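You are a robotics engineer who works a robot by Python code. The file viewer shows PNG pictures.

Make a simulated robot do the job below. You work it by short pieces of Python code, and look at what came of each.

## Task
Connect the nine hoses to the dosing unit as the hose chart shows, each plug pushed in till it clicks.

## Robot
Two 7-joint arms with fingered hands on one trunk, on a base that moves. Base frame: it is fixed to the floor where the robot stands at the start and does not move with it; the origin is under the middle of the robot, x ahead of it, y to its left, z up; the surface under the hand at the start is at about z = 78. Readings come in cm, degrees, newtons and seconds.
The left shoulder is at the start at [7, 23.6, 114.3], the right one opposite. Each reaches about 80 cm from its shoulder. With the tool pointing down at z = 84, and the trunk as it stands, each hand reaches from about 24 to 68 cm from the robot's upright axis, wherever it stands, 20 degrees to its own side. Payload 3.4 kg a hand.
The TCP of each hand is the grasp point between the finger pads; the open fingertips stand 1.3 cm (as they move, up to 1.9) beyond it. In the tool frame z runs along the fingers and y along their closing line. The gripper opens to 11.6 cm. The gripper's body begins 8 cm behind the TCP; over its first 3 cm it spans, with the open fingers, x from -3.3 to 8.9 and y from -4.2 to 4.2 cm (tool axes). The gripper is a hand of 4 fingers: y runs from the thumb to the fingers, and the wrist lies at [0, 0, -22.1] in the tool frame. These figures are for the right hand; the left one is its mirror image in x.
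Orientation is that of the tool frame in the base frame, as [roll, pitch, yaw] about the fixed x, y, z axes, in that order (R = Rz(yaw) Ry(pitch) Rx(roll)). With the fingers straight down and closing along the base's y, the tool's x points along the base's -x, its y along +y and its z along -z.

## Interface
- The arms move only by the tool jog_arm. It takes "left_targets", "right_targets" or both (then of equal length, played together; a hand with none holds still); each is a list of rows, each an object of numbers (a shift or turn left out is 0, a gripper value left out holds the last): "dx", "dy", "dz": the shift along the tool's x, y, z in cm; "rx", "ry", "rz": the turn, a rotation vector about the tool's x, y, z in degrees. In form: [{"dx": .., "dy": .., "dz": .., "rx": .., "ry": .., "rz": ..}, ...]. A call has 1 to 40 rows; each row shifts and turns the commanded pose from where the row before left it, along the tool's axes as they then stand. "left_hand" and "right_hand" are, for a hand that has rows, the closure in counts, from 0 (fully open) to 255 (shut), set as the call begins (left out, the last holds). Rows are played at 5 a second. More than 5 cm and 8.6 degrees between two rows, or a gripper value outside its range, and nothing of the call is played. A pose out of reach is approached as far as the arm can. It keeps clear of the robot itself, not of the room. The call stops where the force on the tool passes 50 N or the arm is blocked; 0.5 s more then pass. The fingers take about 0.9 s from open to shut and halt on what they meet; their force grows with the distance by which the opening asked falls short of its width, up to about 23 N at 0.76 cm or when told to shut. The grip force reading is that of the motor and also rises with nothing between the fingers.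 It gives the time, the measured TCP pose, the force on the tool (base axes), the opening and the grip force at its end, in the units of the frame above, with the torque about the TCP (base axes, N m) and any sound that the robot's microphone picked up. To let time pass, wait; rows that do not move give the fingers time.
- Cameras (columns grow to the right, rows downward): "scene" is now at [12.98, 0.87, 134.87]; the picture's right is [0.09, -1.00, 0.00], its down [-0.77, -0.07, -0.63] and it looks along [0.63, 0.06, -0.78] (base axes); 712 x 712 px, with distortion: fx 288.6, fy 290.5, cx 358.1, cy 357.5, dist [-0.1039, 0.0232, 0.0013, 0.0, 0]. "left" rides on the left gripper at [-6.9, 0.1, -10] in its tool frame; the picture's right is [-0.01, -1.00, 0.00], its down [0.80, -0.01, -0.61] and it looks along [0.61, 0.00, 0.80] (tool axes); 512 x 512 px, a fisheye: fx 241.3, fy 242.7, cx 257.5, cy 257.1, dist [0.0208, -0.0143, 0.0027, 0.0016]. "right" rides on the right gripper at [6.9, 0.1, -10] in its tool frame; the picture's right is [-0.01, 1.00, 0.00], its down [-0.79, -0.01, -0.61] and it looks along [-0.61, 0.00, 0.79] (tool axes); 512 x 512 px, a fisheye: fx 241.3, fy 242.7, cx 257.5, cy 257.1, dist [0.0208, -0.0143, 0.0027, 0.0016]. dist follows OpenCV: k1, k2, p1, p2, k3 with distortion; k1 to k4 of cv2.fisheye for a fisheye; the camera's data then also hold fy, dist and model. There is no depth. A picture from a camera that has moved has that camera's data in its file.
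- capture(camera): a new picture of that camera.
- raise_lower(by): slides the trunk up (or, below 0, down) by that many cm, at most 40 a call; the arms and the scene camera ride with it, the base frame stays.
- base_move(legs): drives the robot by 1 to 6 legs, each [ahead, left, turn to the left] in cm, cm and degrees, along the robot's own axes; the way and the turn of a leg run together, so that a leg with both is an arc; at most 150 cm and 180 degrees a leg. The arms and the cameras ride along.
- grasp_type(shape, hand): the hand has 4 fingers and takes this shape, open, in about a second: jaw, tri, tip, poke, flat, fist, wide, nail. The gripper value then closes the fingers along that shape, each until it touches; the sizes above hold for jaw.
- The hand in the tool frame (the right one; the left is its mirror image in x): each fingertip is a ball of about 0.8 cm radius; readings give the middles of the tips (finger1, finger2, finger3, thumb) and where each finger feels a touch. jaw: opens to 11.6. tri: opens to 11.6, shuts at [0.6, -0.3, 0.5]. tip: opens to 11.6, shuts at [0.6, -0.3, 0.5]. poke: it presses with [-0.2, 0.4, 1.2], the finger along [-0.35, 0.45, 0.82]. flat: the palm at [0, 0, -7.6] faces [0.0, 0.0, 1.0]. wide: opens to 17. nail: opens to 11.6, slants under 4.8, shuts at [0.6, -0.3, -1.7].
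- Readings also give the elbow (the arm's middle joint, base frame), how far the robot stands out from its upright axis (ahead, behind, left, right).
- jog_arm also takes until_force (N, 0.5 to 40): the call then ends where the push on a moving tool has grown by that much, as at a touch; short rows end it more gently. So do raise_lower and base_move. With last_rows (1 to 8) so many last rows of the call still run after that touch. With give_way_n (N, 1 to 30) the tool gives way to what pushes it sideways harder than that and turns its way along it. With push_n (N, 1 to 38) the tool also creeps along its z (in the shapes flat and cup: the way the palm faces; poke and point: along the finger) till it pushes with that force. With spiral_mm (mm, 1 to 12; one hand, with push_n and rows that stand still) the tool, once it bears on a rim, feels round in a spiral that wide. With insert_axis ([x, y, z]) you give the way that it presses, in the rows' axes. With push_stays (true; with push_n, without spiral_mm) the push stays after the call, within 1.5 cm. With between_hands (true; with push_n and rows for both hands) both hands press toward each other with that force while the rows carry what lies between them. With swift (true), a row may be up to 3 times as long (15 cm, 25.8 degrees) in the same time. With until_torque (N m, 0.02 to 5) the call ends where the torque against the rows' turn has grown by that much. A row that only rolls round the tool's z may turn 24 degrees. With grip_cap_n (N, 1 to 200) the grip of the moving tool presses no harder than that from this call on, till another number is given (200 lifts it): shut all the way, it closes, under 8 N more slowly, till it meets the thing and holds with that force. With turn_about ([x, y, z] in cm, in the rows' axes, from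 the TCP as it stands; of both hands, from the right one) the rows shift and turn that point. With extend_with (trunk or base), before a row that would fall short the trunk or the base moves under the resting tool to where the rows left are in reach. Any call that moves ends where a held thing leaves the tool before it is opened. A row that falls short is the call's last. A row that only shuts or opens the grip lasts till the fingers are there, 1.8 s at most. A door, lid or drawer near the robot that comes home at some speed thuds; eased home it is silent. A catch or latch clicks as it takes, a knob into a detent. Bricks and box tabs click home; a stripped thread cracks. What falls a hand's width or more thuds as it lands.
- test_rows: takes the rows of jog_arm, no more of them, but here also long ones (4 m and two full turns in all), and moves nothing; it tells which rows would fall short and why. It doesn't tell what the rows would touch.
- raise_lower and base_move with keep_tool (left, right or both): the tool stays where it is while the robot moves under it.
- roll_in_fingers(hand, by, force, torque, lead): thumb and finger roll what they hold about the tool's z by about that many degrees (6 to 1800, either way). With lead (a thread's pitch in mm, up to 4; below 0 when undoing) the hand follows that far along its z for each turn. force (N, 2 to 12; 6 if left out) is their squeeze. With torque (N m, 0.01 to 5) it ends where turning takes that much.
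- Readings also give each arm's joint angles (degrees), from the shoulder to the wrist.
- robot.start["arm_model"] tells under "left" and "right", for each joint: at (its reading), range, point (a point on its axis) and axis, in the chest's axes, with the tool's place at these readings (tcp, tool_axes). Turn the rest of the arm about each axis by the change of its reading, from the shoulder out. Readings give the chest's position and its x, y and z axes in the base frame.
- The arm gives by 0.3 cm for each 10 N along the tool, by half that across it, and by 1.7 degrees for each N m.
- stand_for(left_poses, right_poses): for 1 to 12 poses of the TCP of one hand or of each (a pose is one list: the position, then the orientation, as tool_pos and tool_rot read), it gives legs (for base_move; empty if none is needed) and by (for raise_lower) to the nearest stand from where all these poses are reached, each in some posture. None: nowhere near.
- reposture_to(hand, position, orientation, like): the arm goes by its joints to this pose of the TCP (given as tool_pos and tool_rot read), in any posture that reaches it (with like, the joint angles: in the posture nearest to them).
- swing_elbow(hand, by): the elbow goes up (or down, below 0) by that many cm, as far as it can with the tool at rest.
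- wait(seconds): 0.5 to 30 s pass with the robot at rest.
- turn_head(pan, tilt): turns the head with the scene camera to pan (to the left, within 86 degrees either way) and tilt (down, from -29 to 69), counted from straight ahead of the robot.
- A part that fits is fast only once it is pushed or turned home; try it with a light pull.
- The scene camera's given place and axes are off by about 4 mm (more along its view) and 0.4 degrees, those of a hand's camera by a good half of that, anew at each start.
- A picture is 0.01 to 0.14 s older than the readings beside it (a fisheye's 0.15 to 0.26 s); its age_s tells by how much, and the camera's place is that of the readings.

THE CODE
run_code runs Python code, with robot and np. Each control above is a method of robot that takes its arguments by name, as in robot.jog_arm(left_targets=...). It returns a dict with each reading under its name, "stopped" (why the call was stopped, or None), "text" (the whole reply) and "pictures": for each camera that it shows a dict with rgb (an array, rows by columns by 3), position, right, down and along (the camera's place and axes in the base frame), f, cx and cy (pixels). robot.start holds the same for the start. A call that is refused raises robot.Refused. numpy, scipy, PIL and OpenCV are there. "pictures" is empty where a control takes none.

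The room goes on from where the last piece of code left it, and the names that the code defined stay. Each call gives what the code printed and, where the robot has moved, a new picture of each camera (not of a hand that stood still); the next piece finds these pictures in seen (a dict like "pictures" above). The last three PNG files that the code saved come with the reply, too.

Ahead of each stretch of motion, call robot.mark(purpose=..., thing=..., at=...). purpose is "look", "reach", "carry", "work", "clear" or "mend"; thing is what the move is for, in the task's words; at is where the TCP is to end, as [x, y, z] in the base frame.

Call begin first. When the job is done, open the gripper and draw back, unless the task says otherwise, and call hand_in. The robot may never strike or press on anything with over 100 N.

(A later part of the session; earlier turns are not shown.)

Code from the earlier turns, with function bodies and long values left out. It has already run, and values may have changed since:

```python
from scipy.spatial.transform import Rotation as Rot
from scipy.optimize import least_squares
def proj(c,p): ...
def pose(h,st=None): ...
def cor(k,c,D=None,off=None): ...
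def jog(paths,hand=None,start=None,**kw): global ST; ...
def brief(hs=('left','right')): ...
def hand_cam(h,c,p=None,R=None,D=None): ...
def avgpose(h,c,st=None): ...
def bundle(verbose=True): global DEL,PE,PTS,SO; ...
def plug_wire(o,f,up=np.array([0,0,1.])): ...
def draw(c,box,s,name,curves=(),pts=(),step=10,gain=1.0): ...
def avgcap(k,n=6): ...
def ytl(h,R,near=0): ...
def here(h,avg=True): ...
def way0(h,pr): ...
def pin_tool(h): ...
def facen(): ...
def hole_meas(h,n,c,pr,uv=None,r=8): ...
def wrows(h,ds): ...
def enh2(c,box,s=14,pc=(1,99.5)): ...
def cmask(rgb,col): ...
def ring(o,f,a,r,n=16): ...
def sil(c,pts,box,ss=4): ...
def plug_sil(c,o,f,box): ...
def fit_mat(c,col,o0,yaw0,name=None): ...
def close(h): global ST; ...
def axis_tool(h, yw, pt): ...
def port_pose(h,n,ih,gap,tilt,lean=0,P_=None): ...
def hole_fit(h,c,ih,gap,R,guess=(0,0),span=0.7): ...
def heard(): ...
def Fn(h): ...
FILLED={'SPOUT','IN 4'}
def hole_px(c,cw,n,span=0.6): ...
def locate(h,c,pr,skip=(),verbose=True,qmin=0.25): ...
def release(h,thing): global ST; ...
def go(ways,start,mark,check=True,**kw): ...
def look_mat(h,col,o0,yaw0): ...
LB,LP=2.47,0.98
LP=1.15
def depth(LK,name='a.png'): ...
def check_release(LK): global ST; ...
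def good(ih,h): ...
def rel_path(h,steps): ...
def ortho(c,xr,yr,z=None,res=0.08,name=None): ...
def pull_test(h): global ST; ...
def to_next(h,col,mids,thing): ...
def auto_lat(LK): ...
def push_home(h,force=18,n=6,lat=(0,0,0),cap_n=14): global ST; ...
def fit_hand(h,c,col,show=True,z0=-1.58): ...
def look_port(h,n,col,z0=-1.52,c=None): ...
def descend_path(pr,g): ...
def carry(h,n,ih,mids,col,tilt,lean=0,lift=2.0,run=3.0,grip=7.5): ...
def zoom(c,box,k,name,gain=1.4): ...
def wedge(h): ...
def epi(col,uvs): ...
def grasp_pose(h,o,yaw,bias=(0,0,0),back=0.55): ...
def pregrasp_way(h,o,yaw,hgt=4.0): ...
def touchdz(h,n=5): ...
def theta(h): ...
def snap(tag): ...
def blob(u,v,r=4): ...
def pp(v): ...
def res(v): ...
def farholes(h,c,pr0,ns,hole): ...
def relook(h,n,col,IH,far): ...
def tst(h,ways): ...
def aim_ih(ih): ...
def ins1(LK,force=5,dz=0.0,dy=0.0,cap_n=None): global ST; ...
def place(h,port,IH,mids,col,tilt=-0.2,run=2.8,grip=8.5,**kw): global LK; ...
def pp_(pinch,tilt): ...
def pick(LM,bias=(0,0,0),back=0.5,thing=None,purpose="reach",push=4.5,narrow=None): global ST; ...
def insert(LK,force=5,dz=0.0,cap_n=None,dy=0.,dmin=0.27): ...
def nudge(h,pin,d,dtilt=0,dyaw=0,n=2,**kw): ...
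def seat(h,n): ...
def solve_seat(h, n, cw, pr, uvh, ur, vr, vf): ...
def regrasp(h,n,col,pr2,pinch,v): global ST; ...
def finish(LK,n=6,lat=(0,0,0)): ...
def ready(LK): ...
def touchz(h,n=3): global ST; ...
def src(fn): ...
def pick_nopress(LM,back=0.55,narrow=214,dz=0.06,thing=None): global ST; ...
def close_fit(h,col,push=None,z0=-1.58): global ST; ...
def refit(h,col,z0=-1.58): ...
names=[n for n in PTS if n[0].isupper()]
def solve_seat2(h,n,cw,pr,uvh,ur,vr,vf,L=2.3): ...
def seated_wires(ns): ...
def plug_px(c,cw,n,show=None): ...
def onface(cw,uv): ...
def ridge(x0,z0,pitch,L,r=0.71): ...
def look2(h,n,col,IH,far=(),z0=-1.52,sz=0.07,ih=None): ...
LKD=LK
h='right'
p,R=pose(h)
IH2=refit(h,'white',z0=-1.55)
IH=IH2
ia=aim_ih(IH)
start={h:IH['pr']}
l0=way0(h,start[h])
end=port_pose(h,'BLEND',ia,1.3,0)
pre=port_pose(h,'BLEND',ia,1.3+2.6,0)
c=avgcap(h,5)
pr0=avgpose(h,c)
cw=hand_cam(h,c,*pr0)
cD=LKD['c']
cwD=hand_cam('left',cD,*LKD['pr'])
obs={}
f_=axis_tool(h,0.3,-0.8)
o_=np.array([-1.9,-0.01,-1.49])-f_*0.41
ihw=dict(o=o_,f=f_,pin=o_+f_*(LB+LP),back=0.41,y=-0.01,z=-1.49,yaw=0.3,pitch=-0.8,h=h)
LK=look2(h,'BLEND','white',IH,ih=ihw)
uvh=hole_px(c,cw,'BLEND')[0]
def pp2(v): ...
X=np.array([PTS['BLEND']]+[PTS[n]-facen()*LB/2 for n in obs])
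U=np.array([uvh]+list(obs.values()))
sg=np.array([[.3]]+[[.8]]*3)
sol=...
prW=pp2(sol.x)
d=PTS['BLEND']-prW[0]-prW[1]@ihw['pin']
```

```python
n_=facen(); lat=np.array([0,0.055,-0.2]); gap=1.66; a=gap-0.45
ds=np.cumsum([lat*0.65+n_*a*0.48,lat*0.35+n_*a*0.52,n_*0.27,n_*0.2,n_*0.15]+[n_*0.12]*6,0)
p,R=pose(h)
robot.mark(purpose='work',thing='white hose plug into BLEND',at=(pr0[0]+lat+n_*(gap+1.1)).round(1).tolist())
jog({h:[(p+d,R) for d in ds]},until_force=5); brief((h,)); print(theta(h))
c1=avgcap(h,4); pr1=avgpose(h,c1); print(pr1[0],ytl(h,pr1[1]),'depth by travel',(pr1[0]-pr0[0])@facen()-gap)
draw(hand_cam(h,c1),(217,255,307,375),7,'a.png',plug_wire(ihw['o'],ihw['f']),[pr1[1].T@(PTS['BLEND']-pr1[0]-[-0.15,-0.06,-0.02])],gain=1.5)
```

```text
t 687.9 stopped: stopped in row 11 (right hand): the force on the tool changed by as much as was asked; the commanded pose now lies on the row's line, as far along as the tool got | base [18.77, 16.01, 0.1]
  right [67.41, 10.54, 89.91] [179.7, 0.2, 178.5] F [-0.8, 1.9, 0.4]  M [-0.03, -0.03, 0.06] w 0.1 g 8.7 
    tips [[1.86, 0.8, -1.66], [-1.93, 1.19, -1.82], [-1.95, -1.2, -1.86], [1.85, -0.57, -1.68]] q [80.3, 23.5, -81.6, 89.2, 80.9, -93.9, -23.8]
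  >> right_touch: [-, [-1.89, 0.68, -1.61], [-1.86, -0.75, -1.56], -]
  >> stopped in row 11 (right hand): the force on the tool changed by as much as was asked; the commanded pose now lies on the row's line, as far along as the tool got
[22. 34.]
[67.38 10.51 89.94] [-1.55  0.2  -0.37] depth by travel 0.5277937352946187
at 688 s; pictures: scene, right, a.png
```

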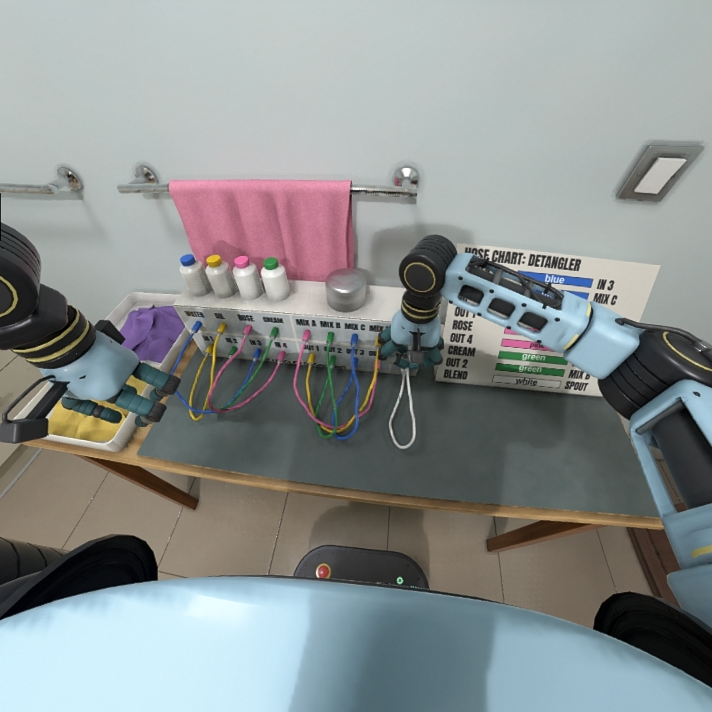

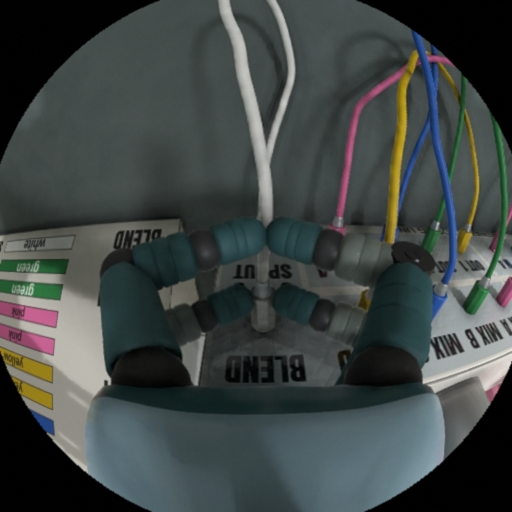

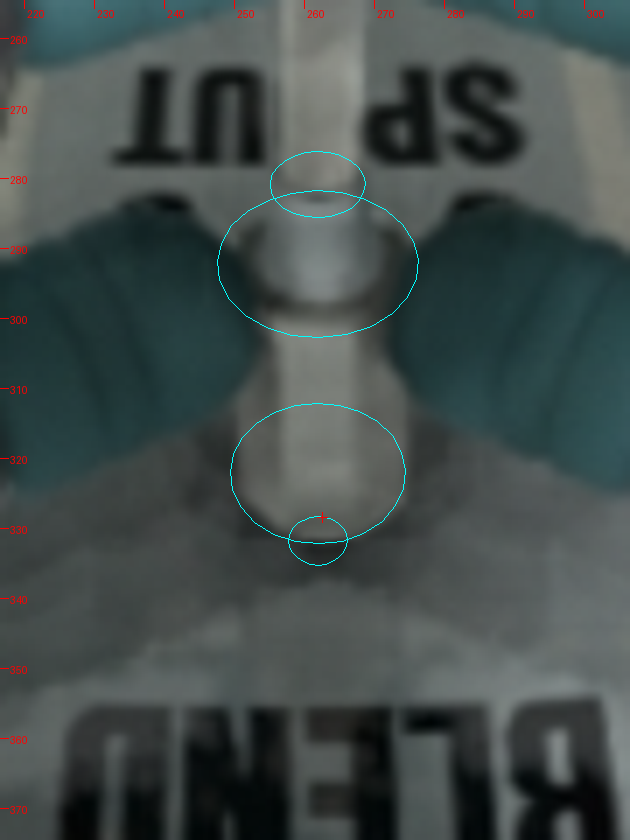

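```python
ok=push_home(h,n=6,lat=(0,0.09,-0.06),cap_n=17); print(ok,theta(h))
c=avgcap(h,2); zoom(c,(217,255,307,375),7,'b.png',gain=1.5)
if ok: print(check_release(LK))
```

```text
t 689.7 stopped: None | base [18.76, 16.0, 0.1]
  right [68.19, 10.58, 89.87] [179.7, 0.3, 178.5] F [-13.4, -0.8, 0.8]  M [0.05, -0.25, -0.04] w 0.04 g 16.9 
    tips [[1.92, 0.69, -1.67], [-1.94, 1.06, -1.84], [-1.95, -1.2, -1.86], [1.85, -0.57, -1.68]] q [80.4, 22.3, -81.6, 86.2, 80.7, -93.7, -25.5]
  >> right_touch: [-, [-1.94, 0.56, -1.69], [-1.88, -0.73, -1.65], -]
  >> heard: snap
True [17. 24.]
pull 0.91 force 2.7 [] [67.94, 10.54, 89.85] [2.69, 0.56, 2.89]
True
at 693 s; pictures: scene, right, b.png
```

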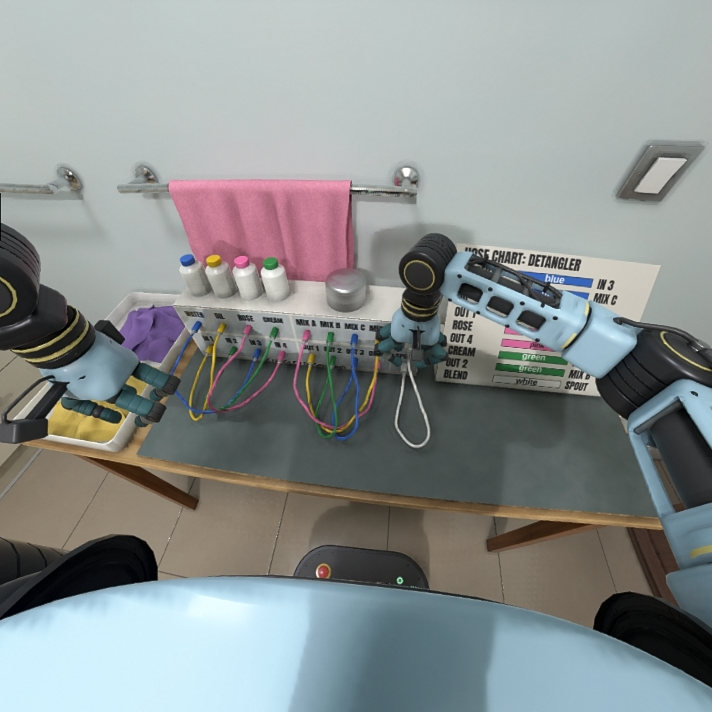

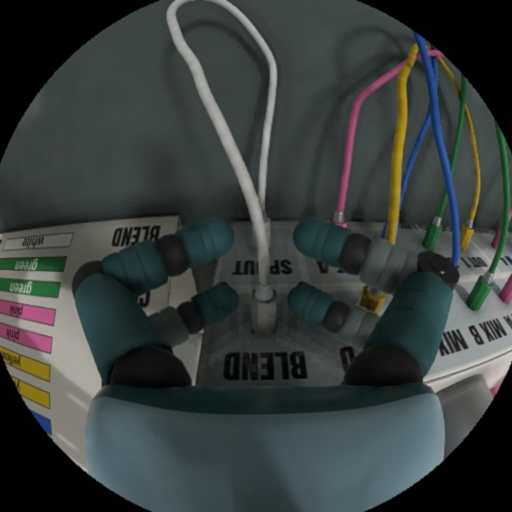

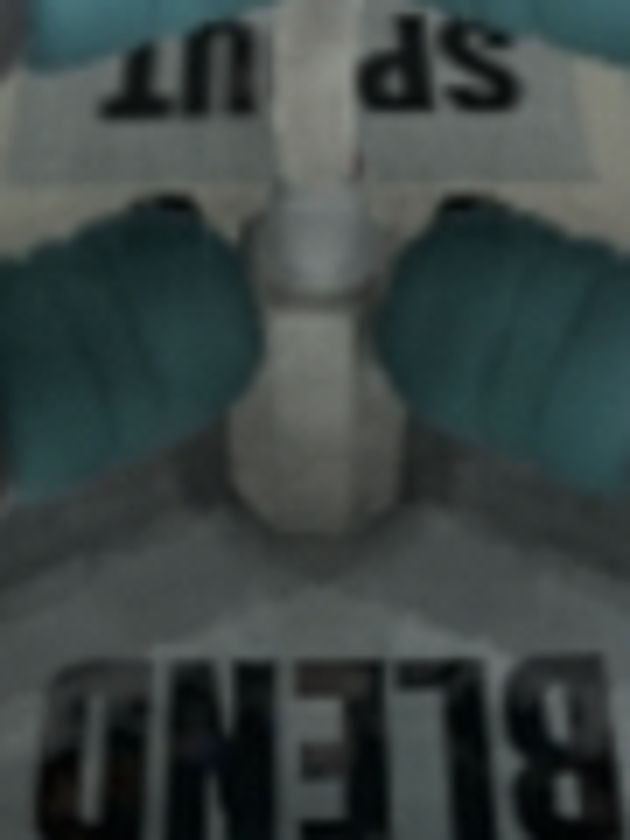

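```python
start={h:here(h)}; l0=way0(h,start[h])
go({h:[l0,[l0[0]-0.6,l0[1],93,-1.5,0,0],[62,9,96.5,-1,0,0],[55,5,98,0,0,0]]},start,dict(purpose='clear',thing='white hose plug in BLEND',at=[55,5,98]))
c=avgcap(h,6); pr0=avgpose(h,c); cw=hand_cam(h,c,*pr0)
draw(cw,(230,230,512,400),5,'a.png',seated_wires(names),step=20,gain=1.4)
cs=cor('scene',avgcap('scene',8))
draw(cs,(180,300,440,400),6,'b.png',step=20,gain=1.25)
draw(cs,(180,300,440,400),6,'c.png',seated_wires(names),step=20,gain=1.25)
```

```text
t 694.5 stopped: None | base [18.77, 16.01, 0.1]
  right [55.01, 4.76, 97.97] [-179.9, 0.2, -179.8] F [0.3, -0.2, 0.0]  M [-0.02, 0.01, 0.01] w 2.42 g 0.0 
    tips [[1.87, 1.96, -1.79], [-1.94, 2.0, -1.78], [-1.89, -1.95, -1.77], [1.91, -1.99, -1.82]] q [87.5, 42.9, -75.7, 124.6, 95.3, -101.4, -8.2]
at 695 s; pictures: scene, right, a.png, b.png, c.png
```

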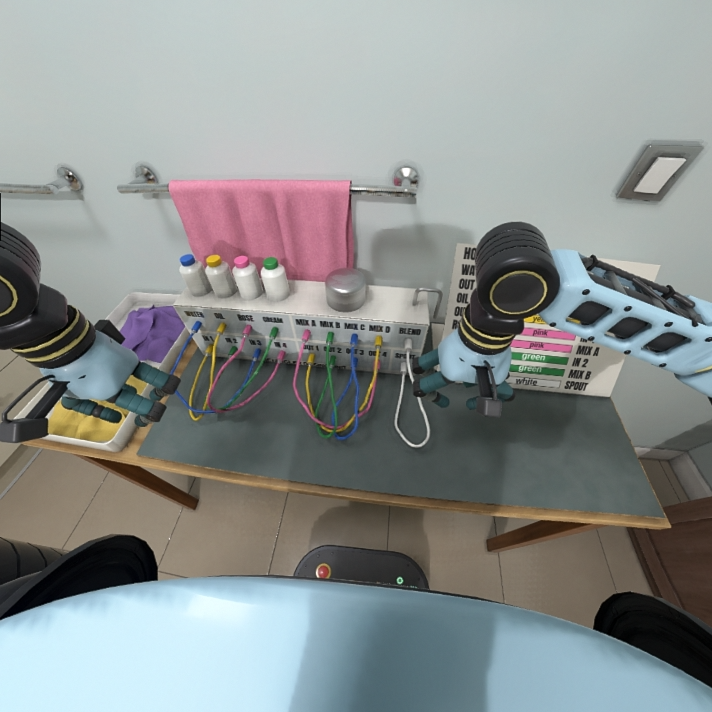

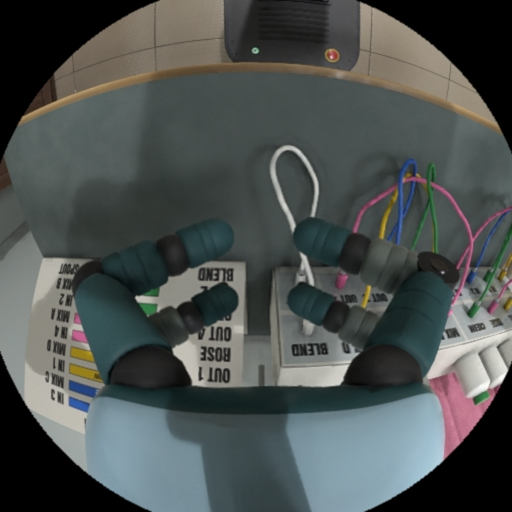

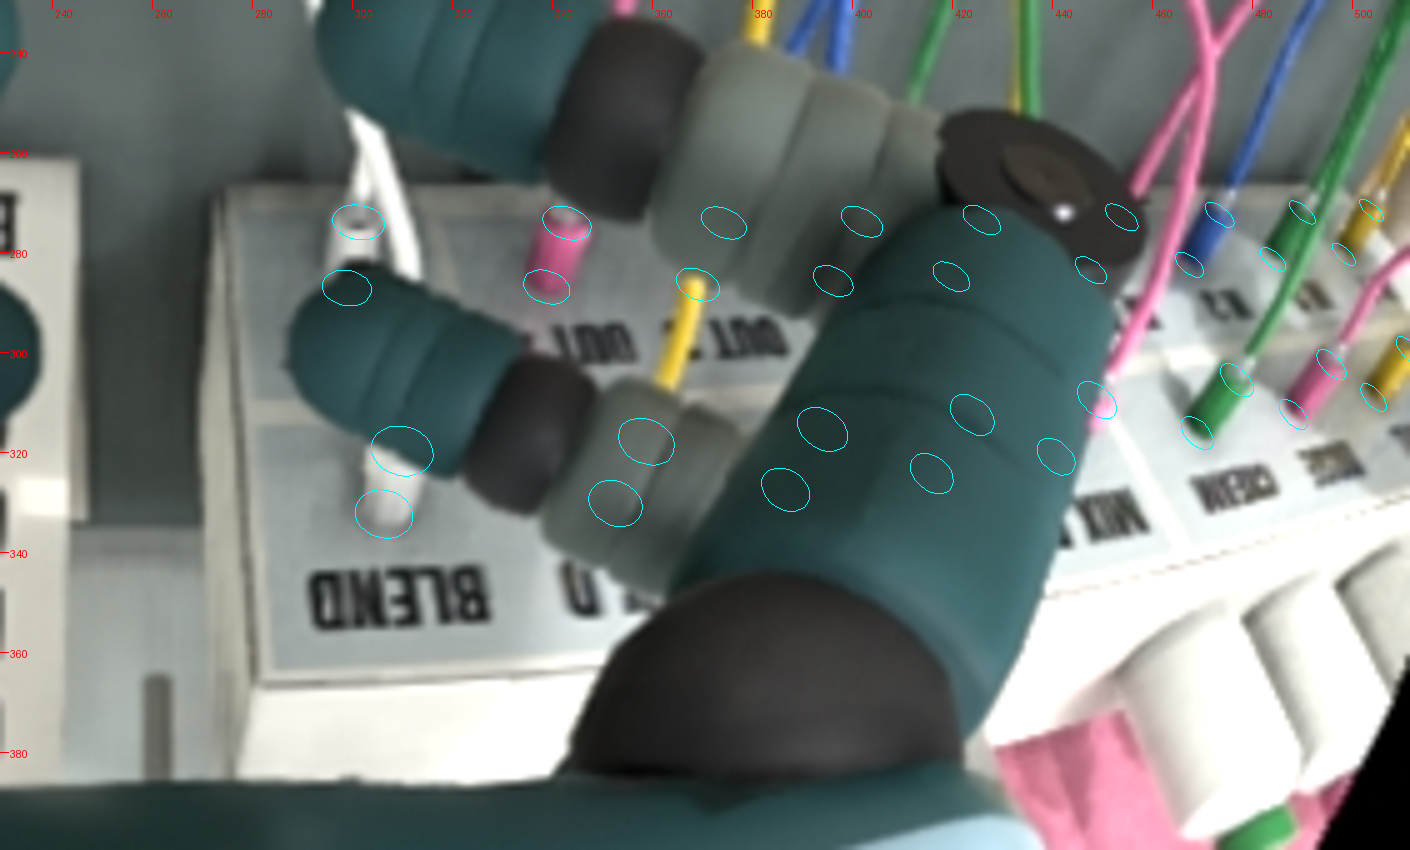

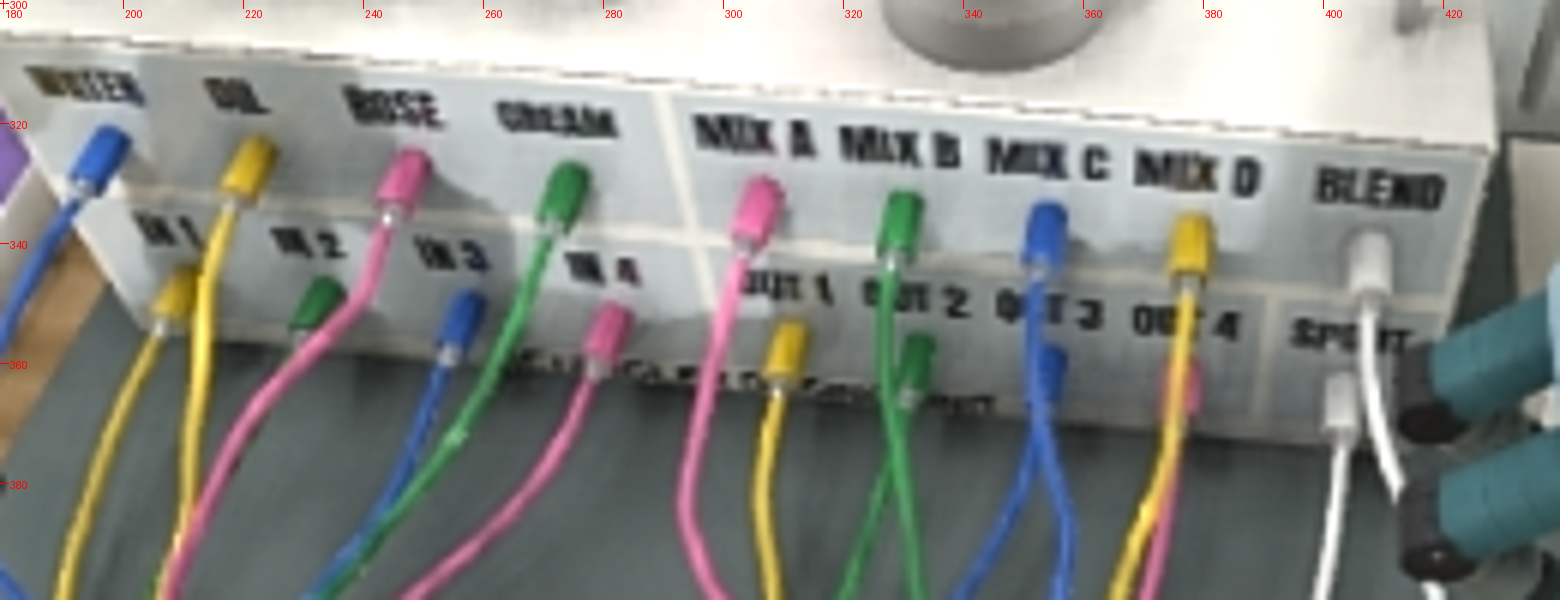

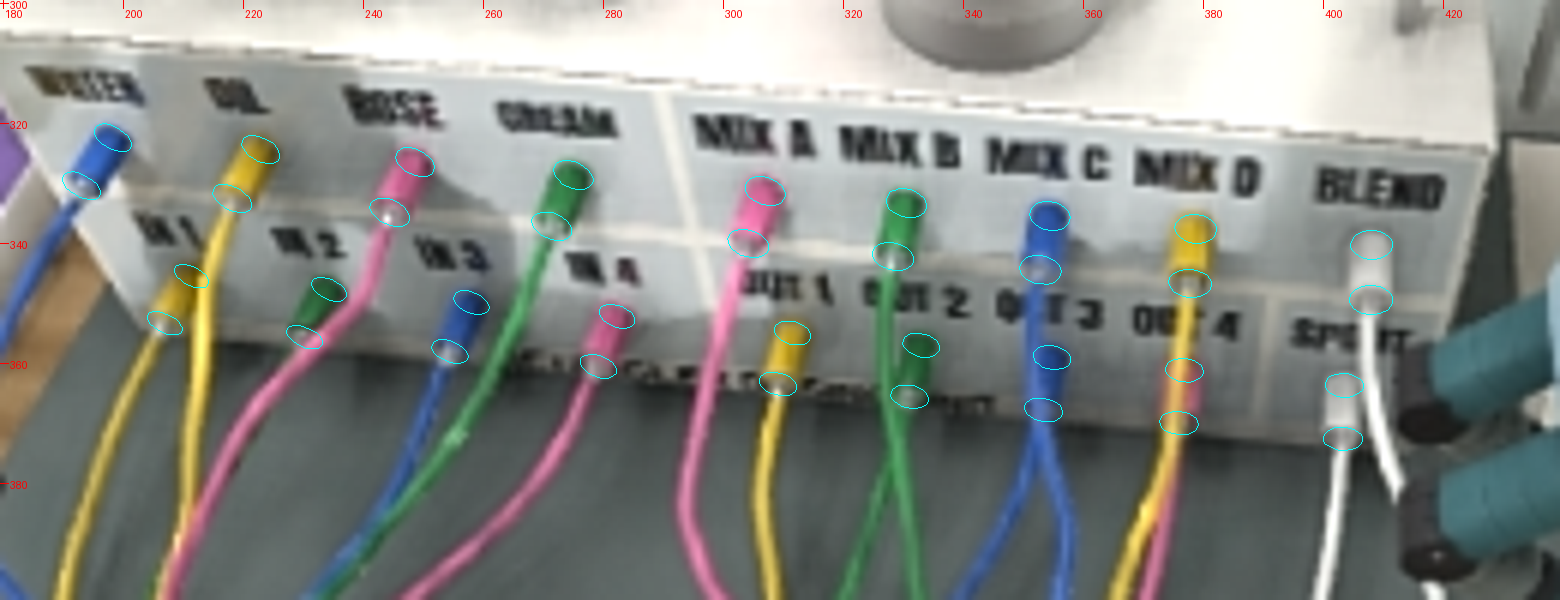

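```python
start={k:here(k) for k in ('left','right')}; l0=way0('left',start['left']); r0=way0('right',start['right'])
ways={'left':[l0,l0,l0],'right':[r0,[51,-4,101,0,0,0],[46,-15,102,0,0,0]]}
go(ways,start,dict(purpose='clear',thing='dosing unit',at=[46,-15,102]),hand={'left':0,'right':0})
cs=cor('scene',avgcap('scene',8))
zoom(cs,(130,230,680,480),3,'a.png',gain=1.2)
draw(cs,(180,300,440,400),6,'b.png',seated_wires(names),step=20,gain=1.25)
print(len(FILLED))
```

```text
t 697.1 stopped: None | base [18.77, 16.01, 0.1]
  left [46.04, 47.11, 101.92] [179.9, -0.2, 0.1] F [-1.3, -1.0, 0.0]  M [0.01, 0.01, -0.04] w 11.58 g 0.1 
    tips [[-1.85, 6.61, 0.47], [1.98, 6.62, 0.54], [1.9, -6.6, 0.49], [-1.96, -6.52, 0.49]] q [84.0, 98.5, -58.6, 143.6, 111.3, -103.7, -41.9]
  right [46.08, -15.1, 102.12] [-179.9, -0.3, 179.7] F [-0.1, -0.7, 0.2]  M [-0.02, 0.03, 0.0] w 11.56 g 0.1 
    tips [[1.92, 6.61, 0.4], [-1.93, 6.62, 0.39], [-1.92, -6.68, 0.4], [1.98, -6.65, 0.48]] q [86.5, 97.9, -61.0, 143.3, 111.4, -104.7, -41.4]
18
at 697 s; pictures: scene, right, left, a.png, b.png
```

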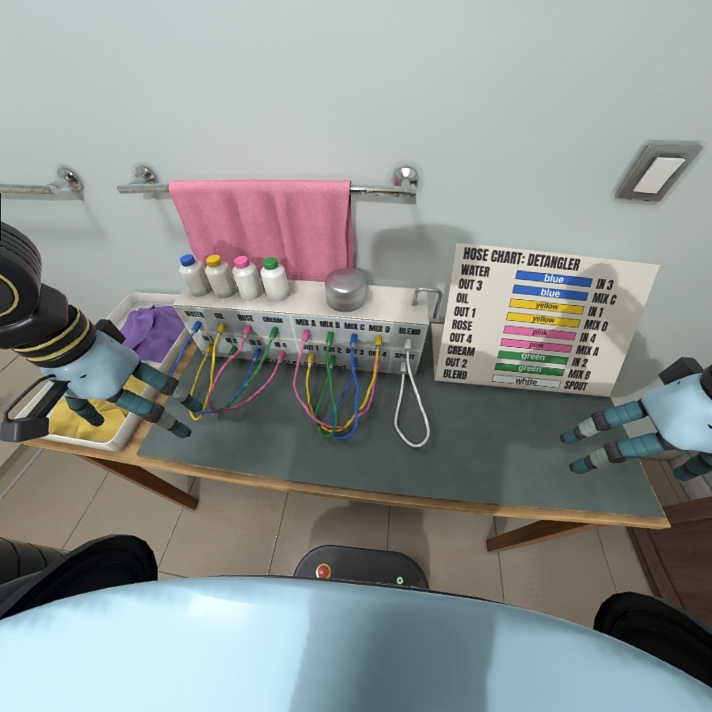

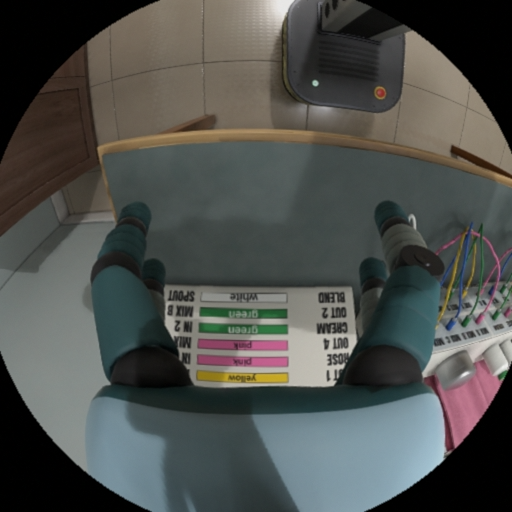

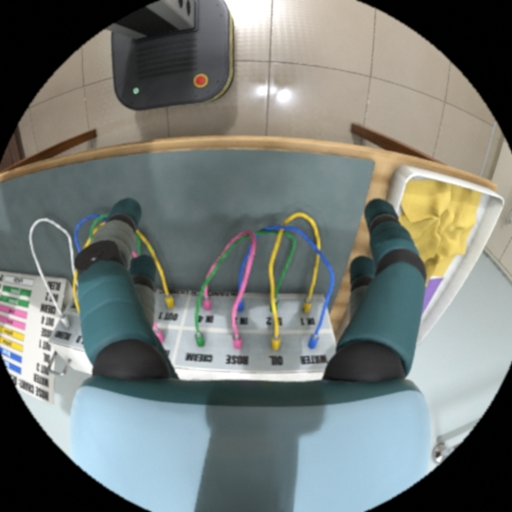

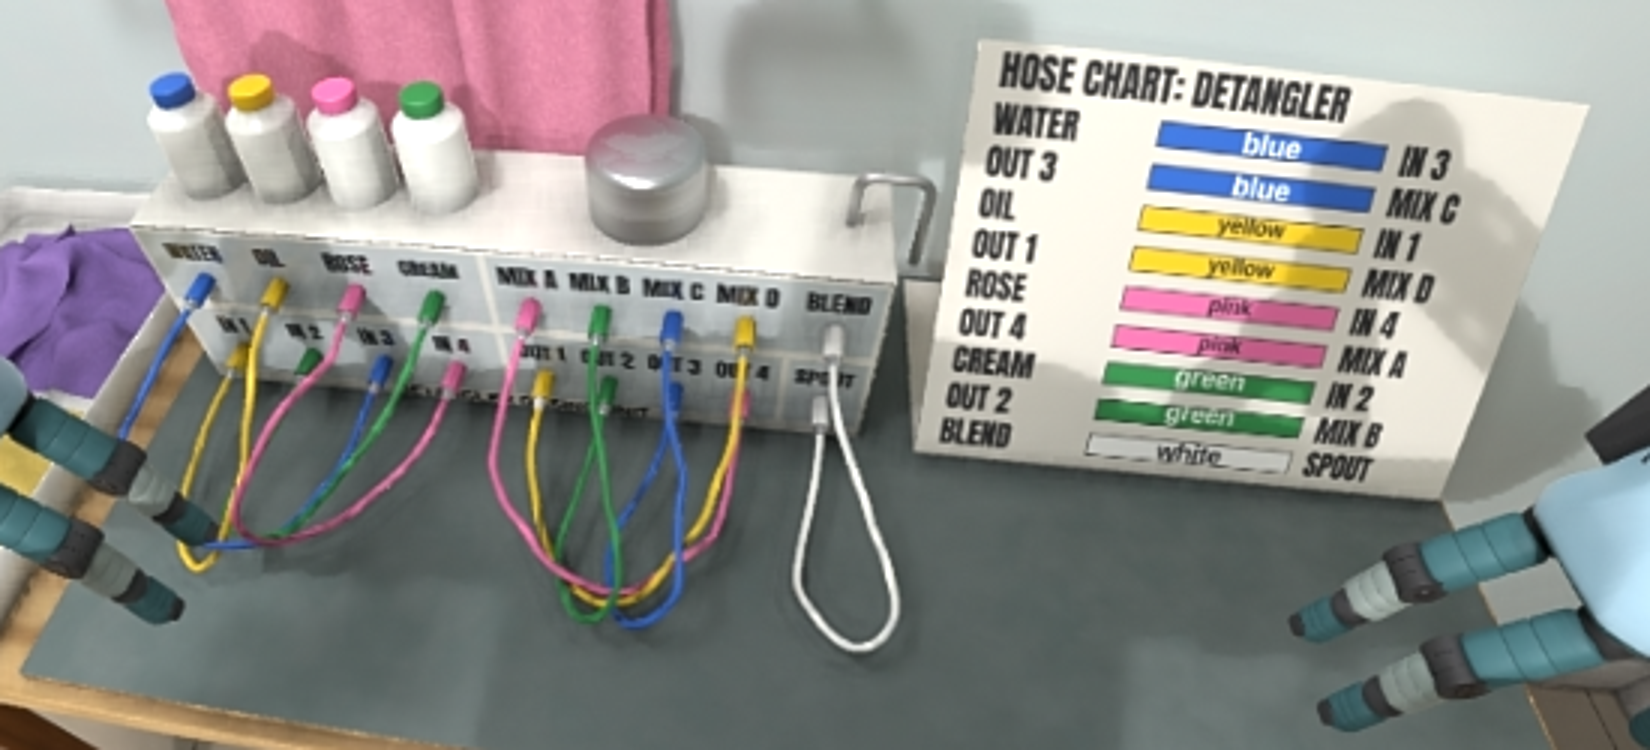

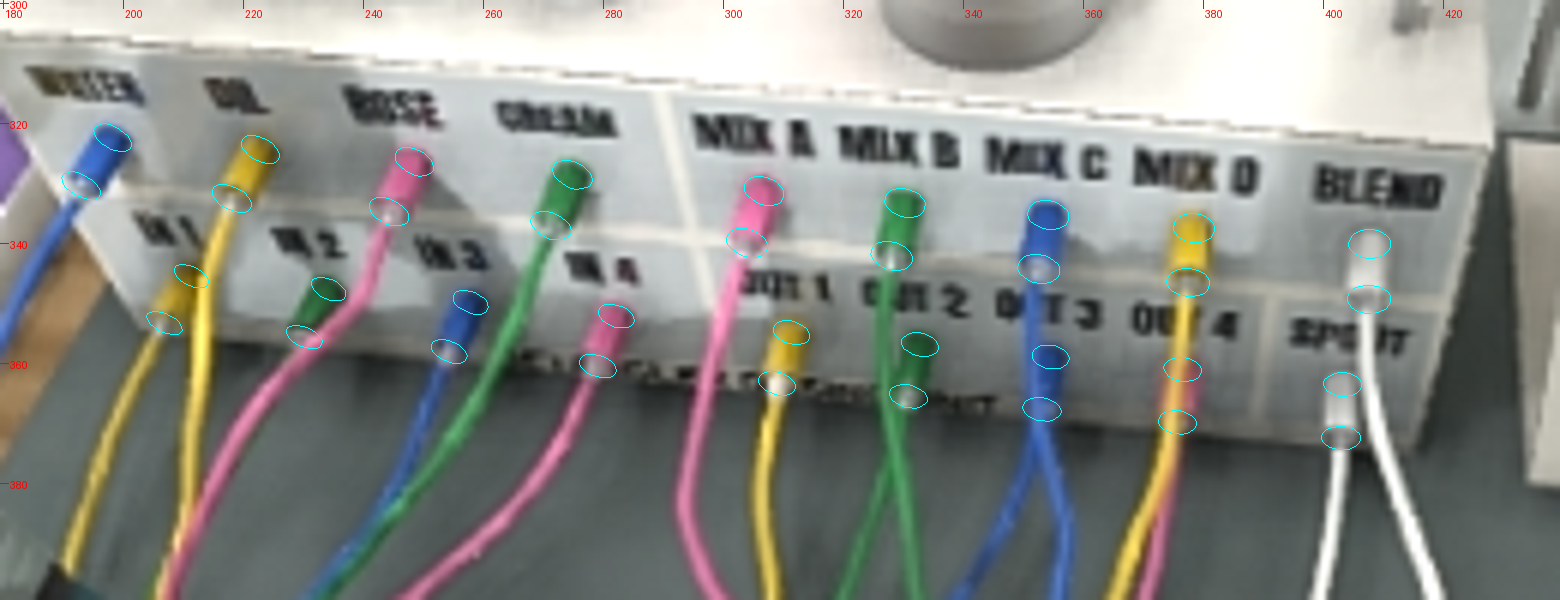

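Request:
hand_in()

```text
Handed in.
```

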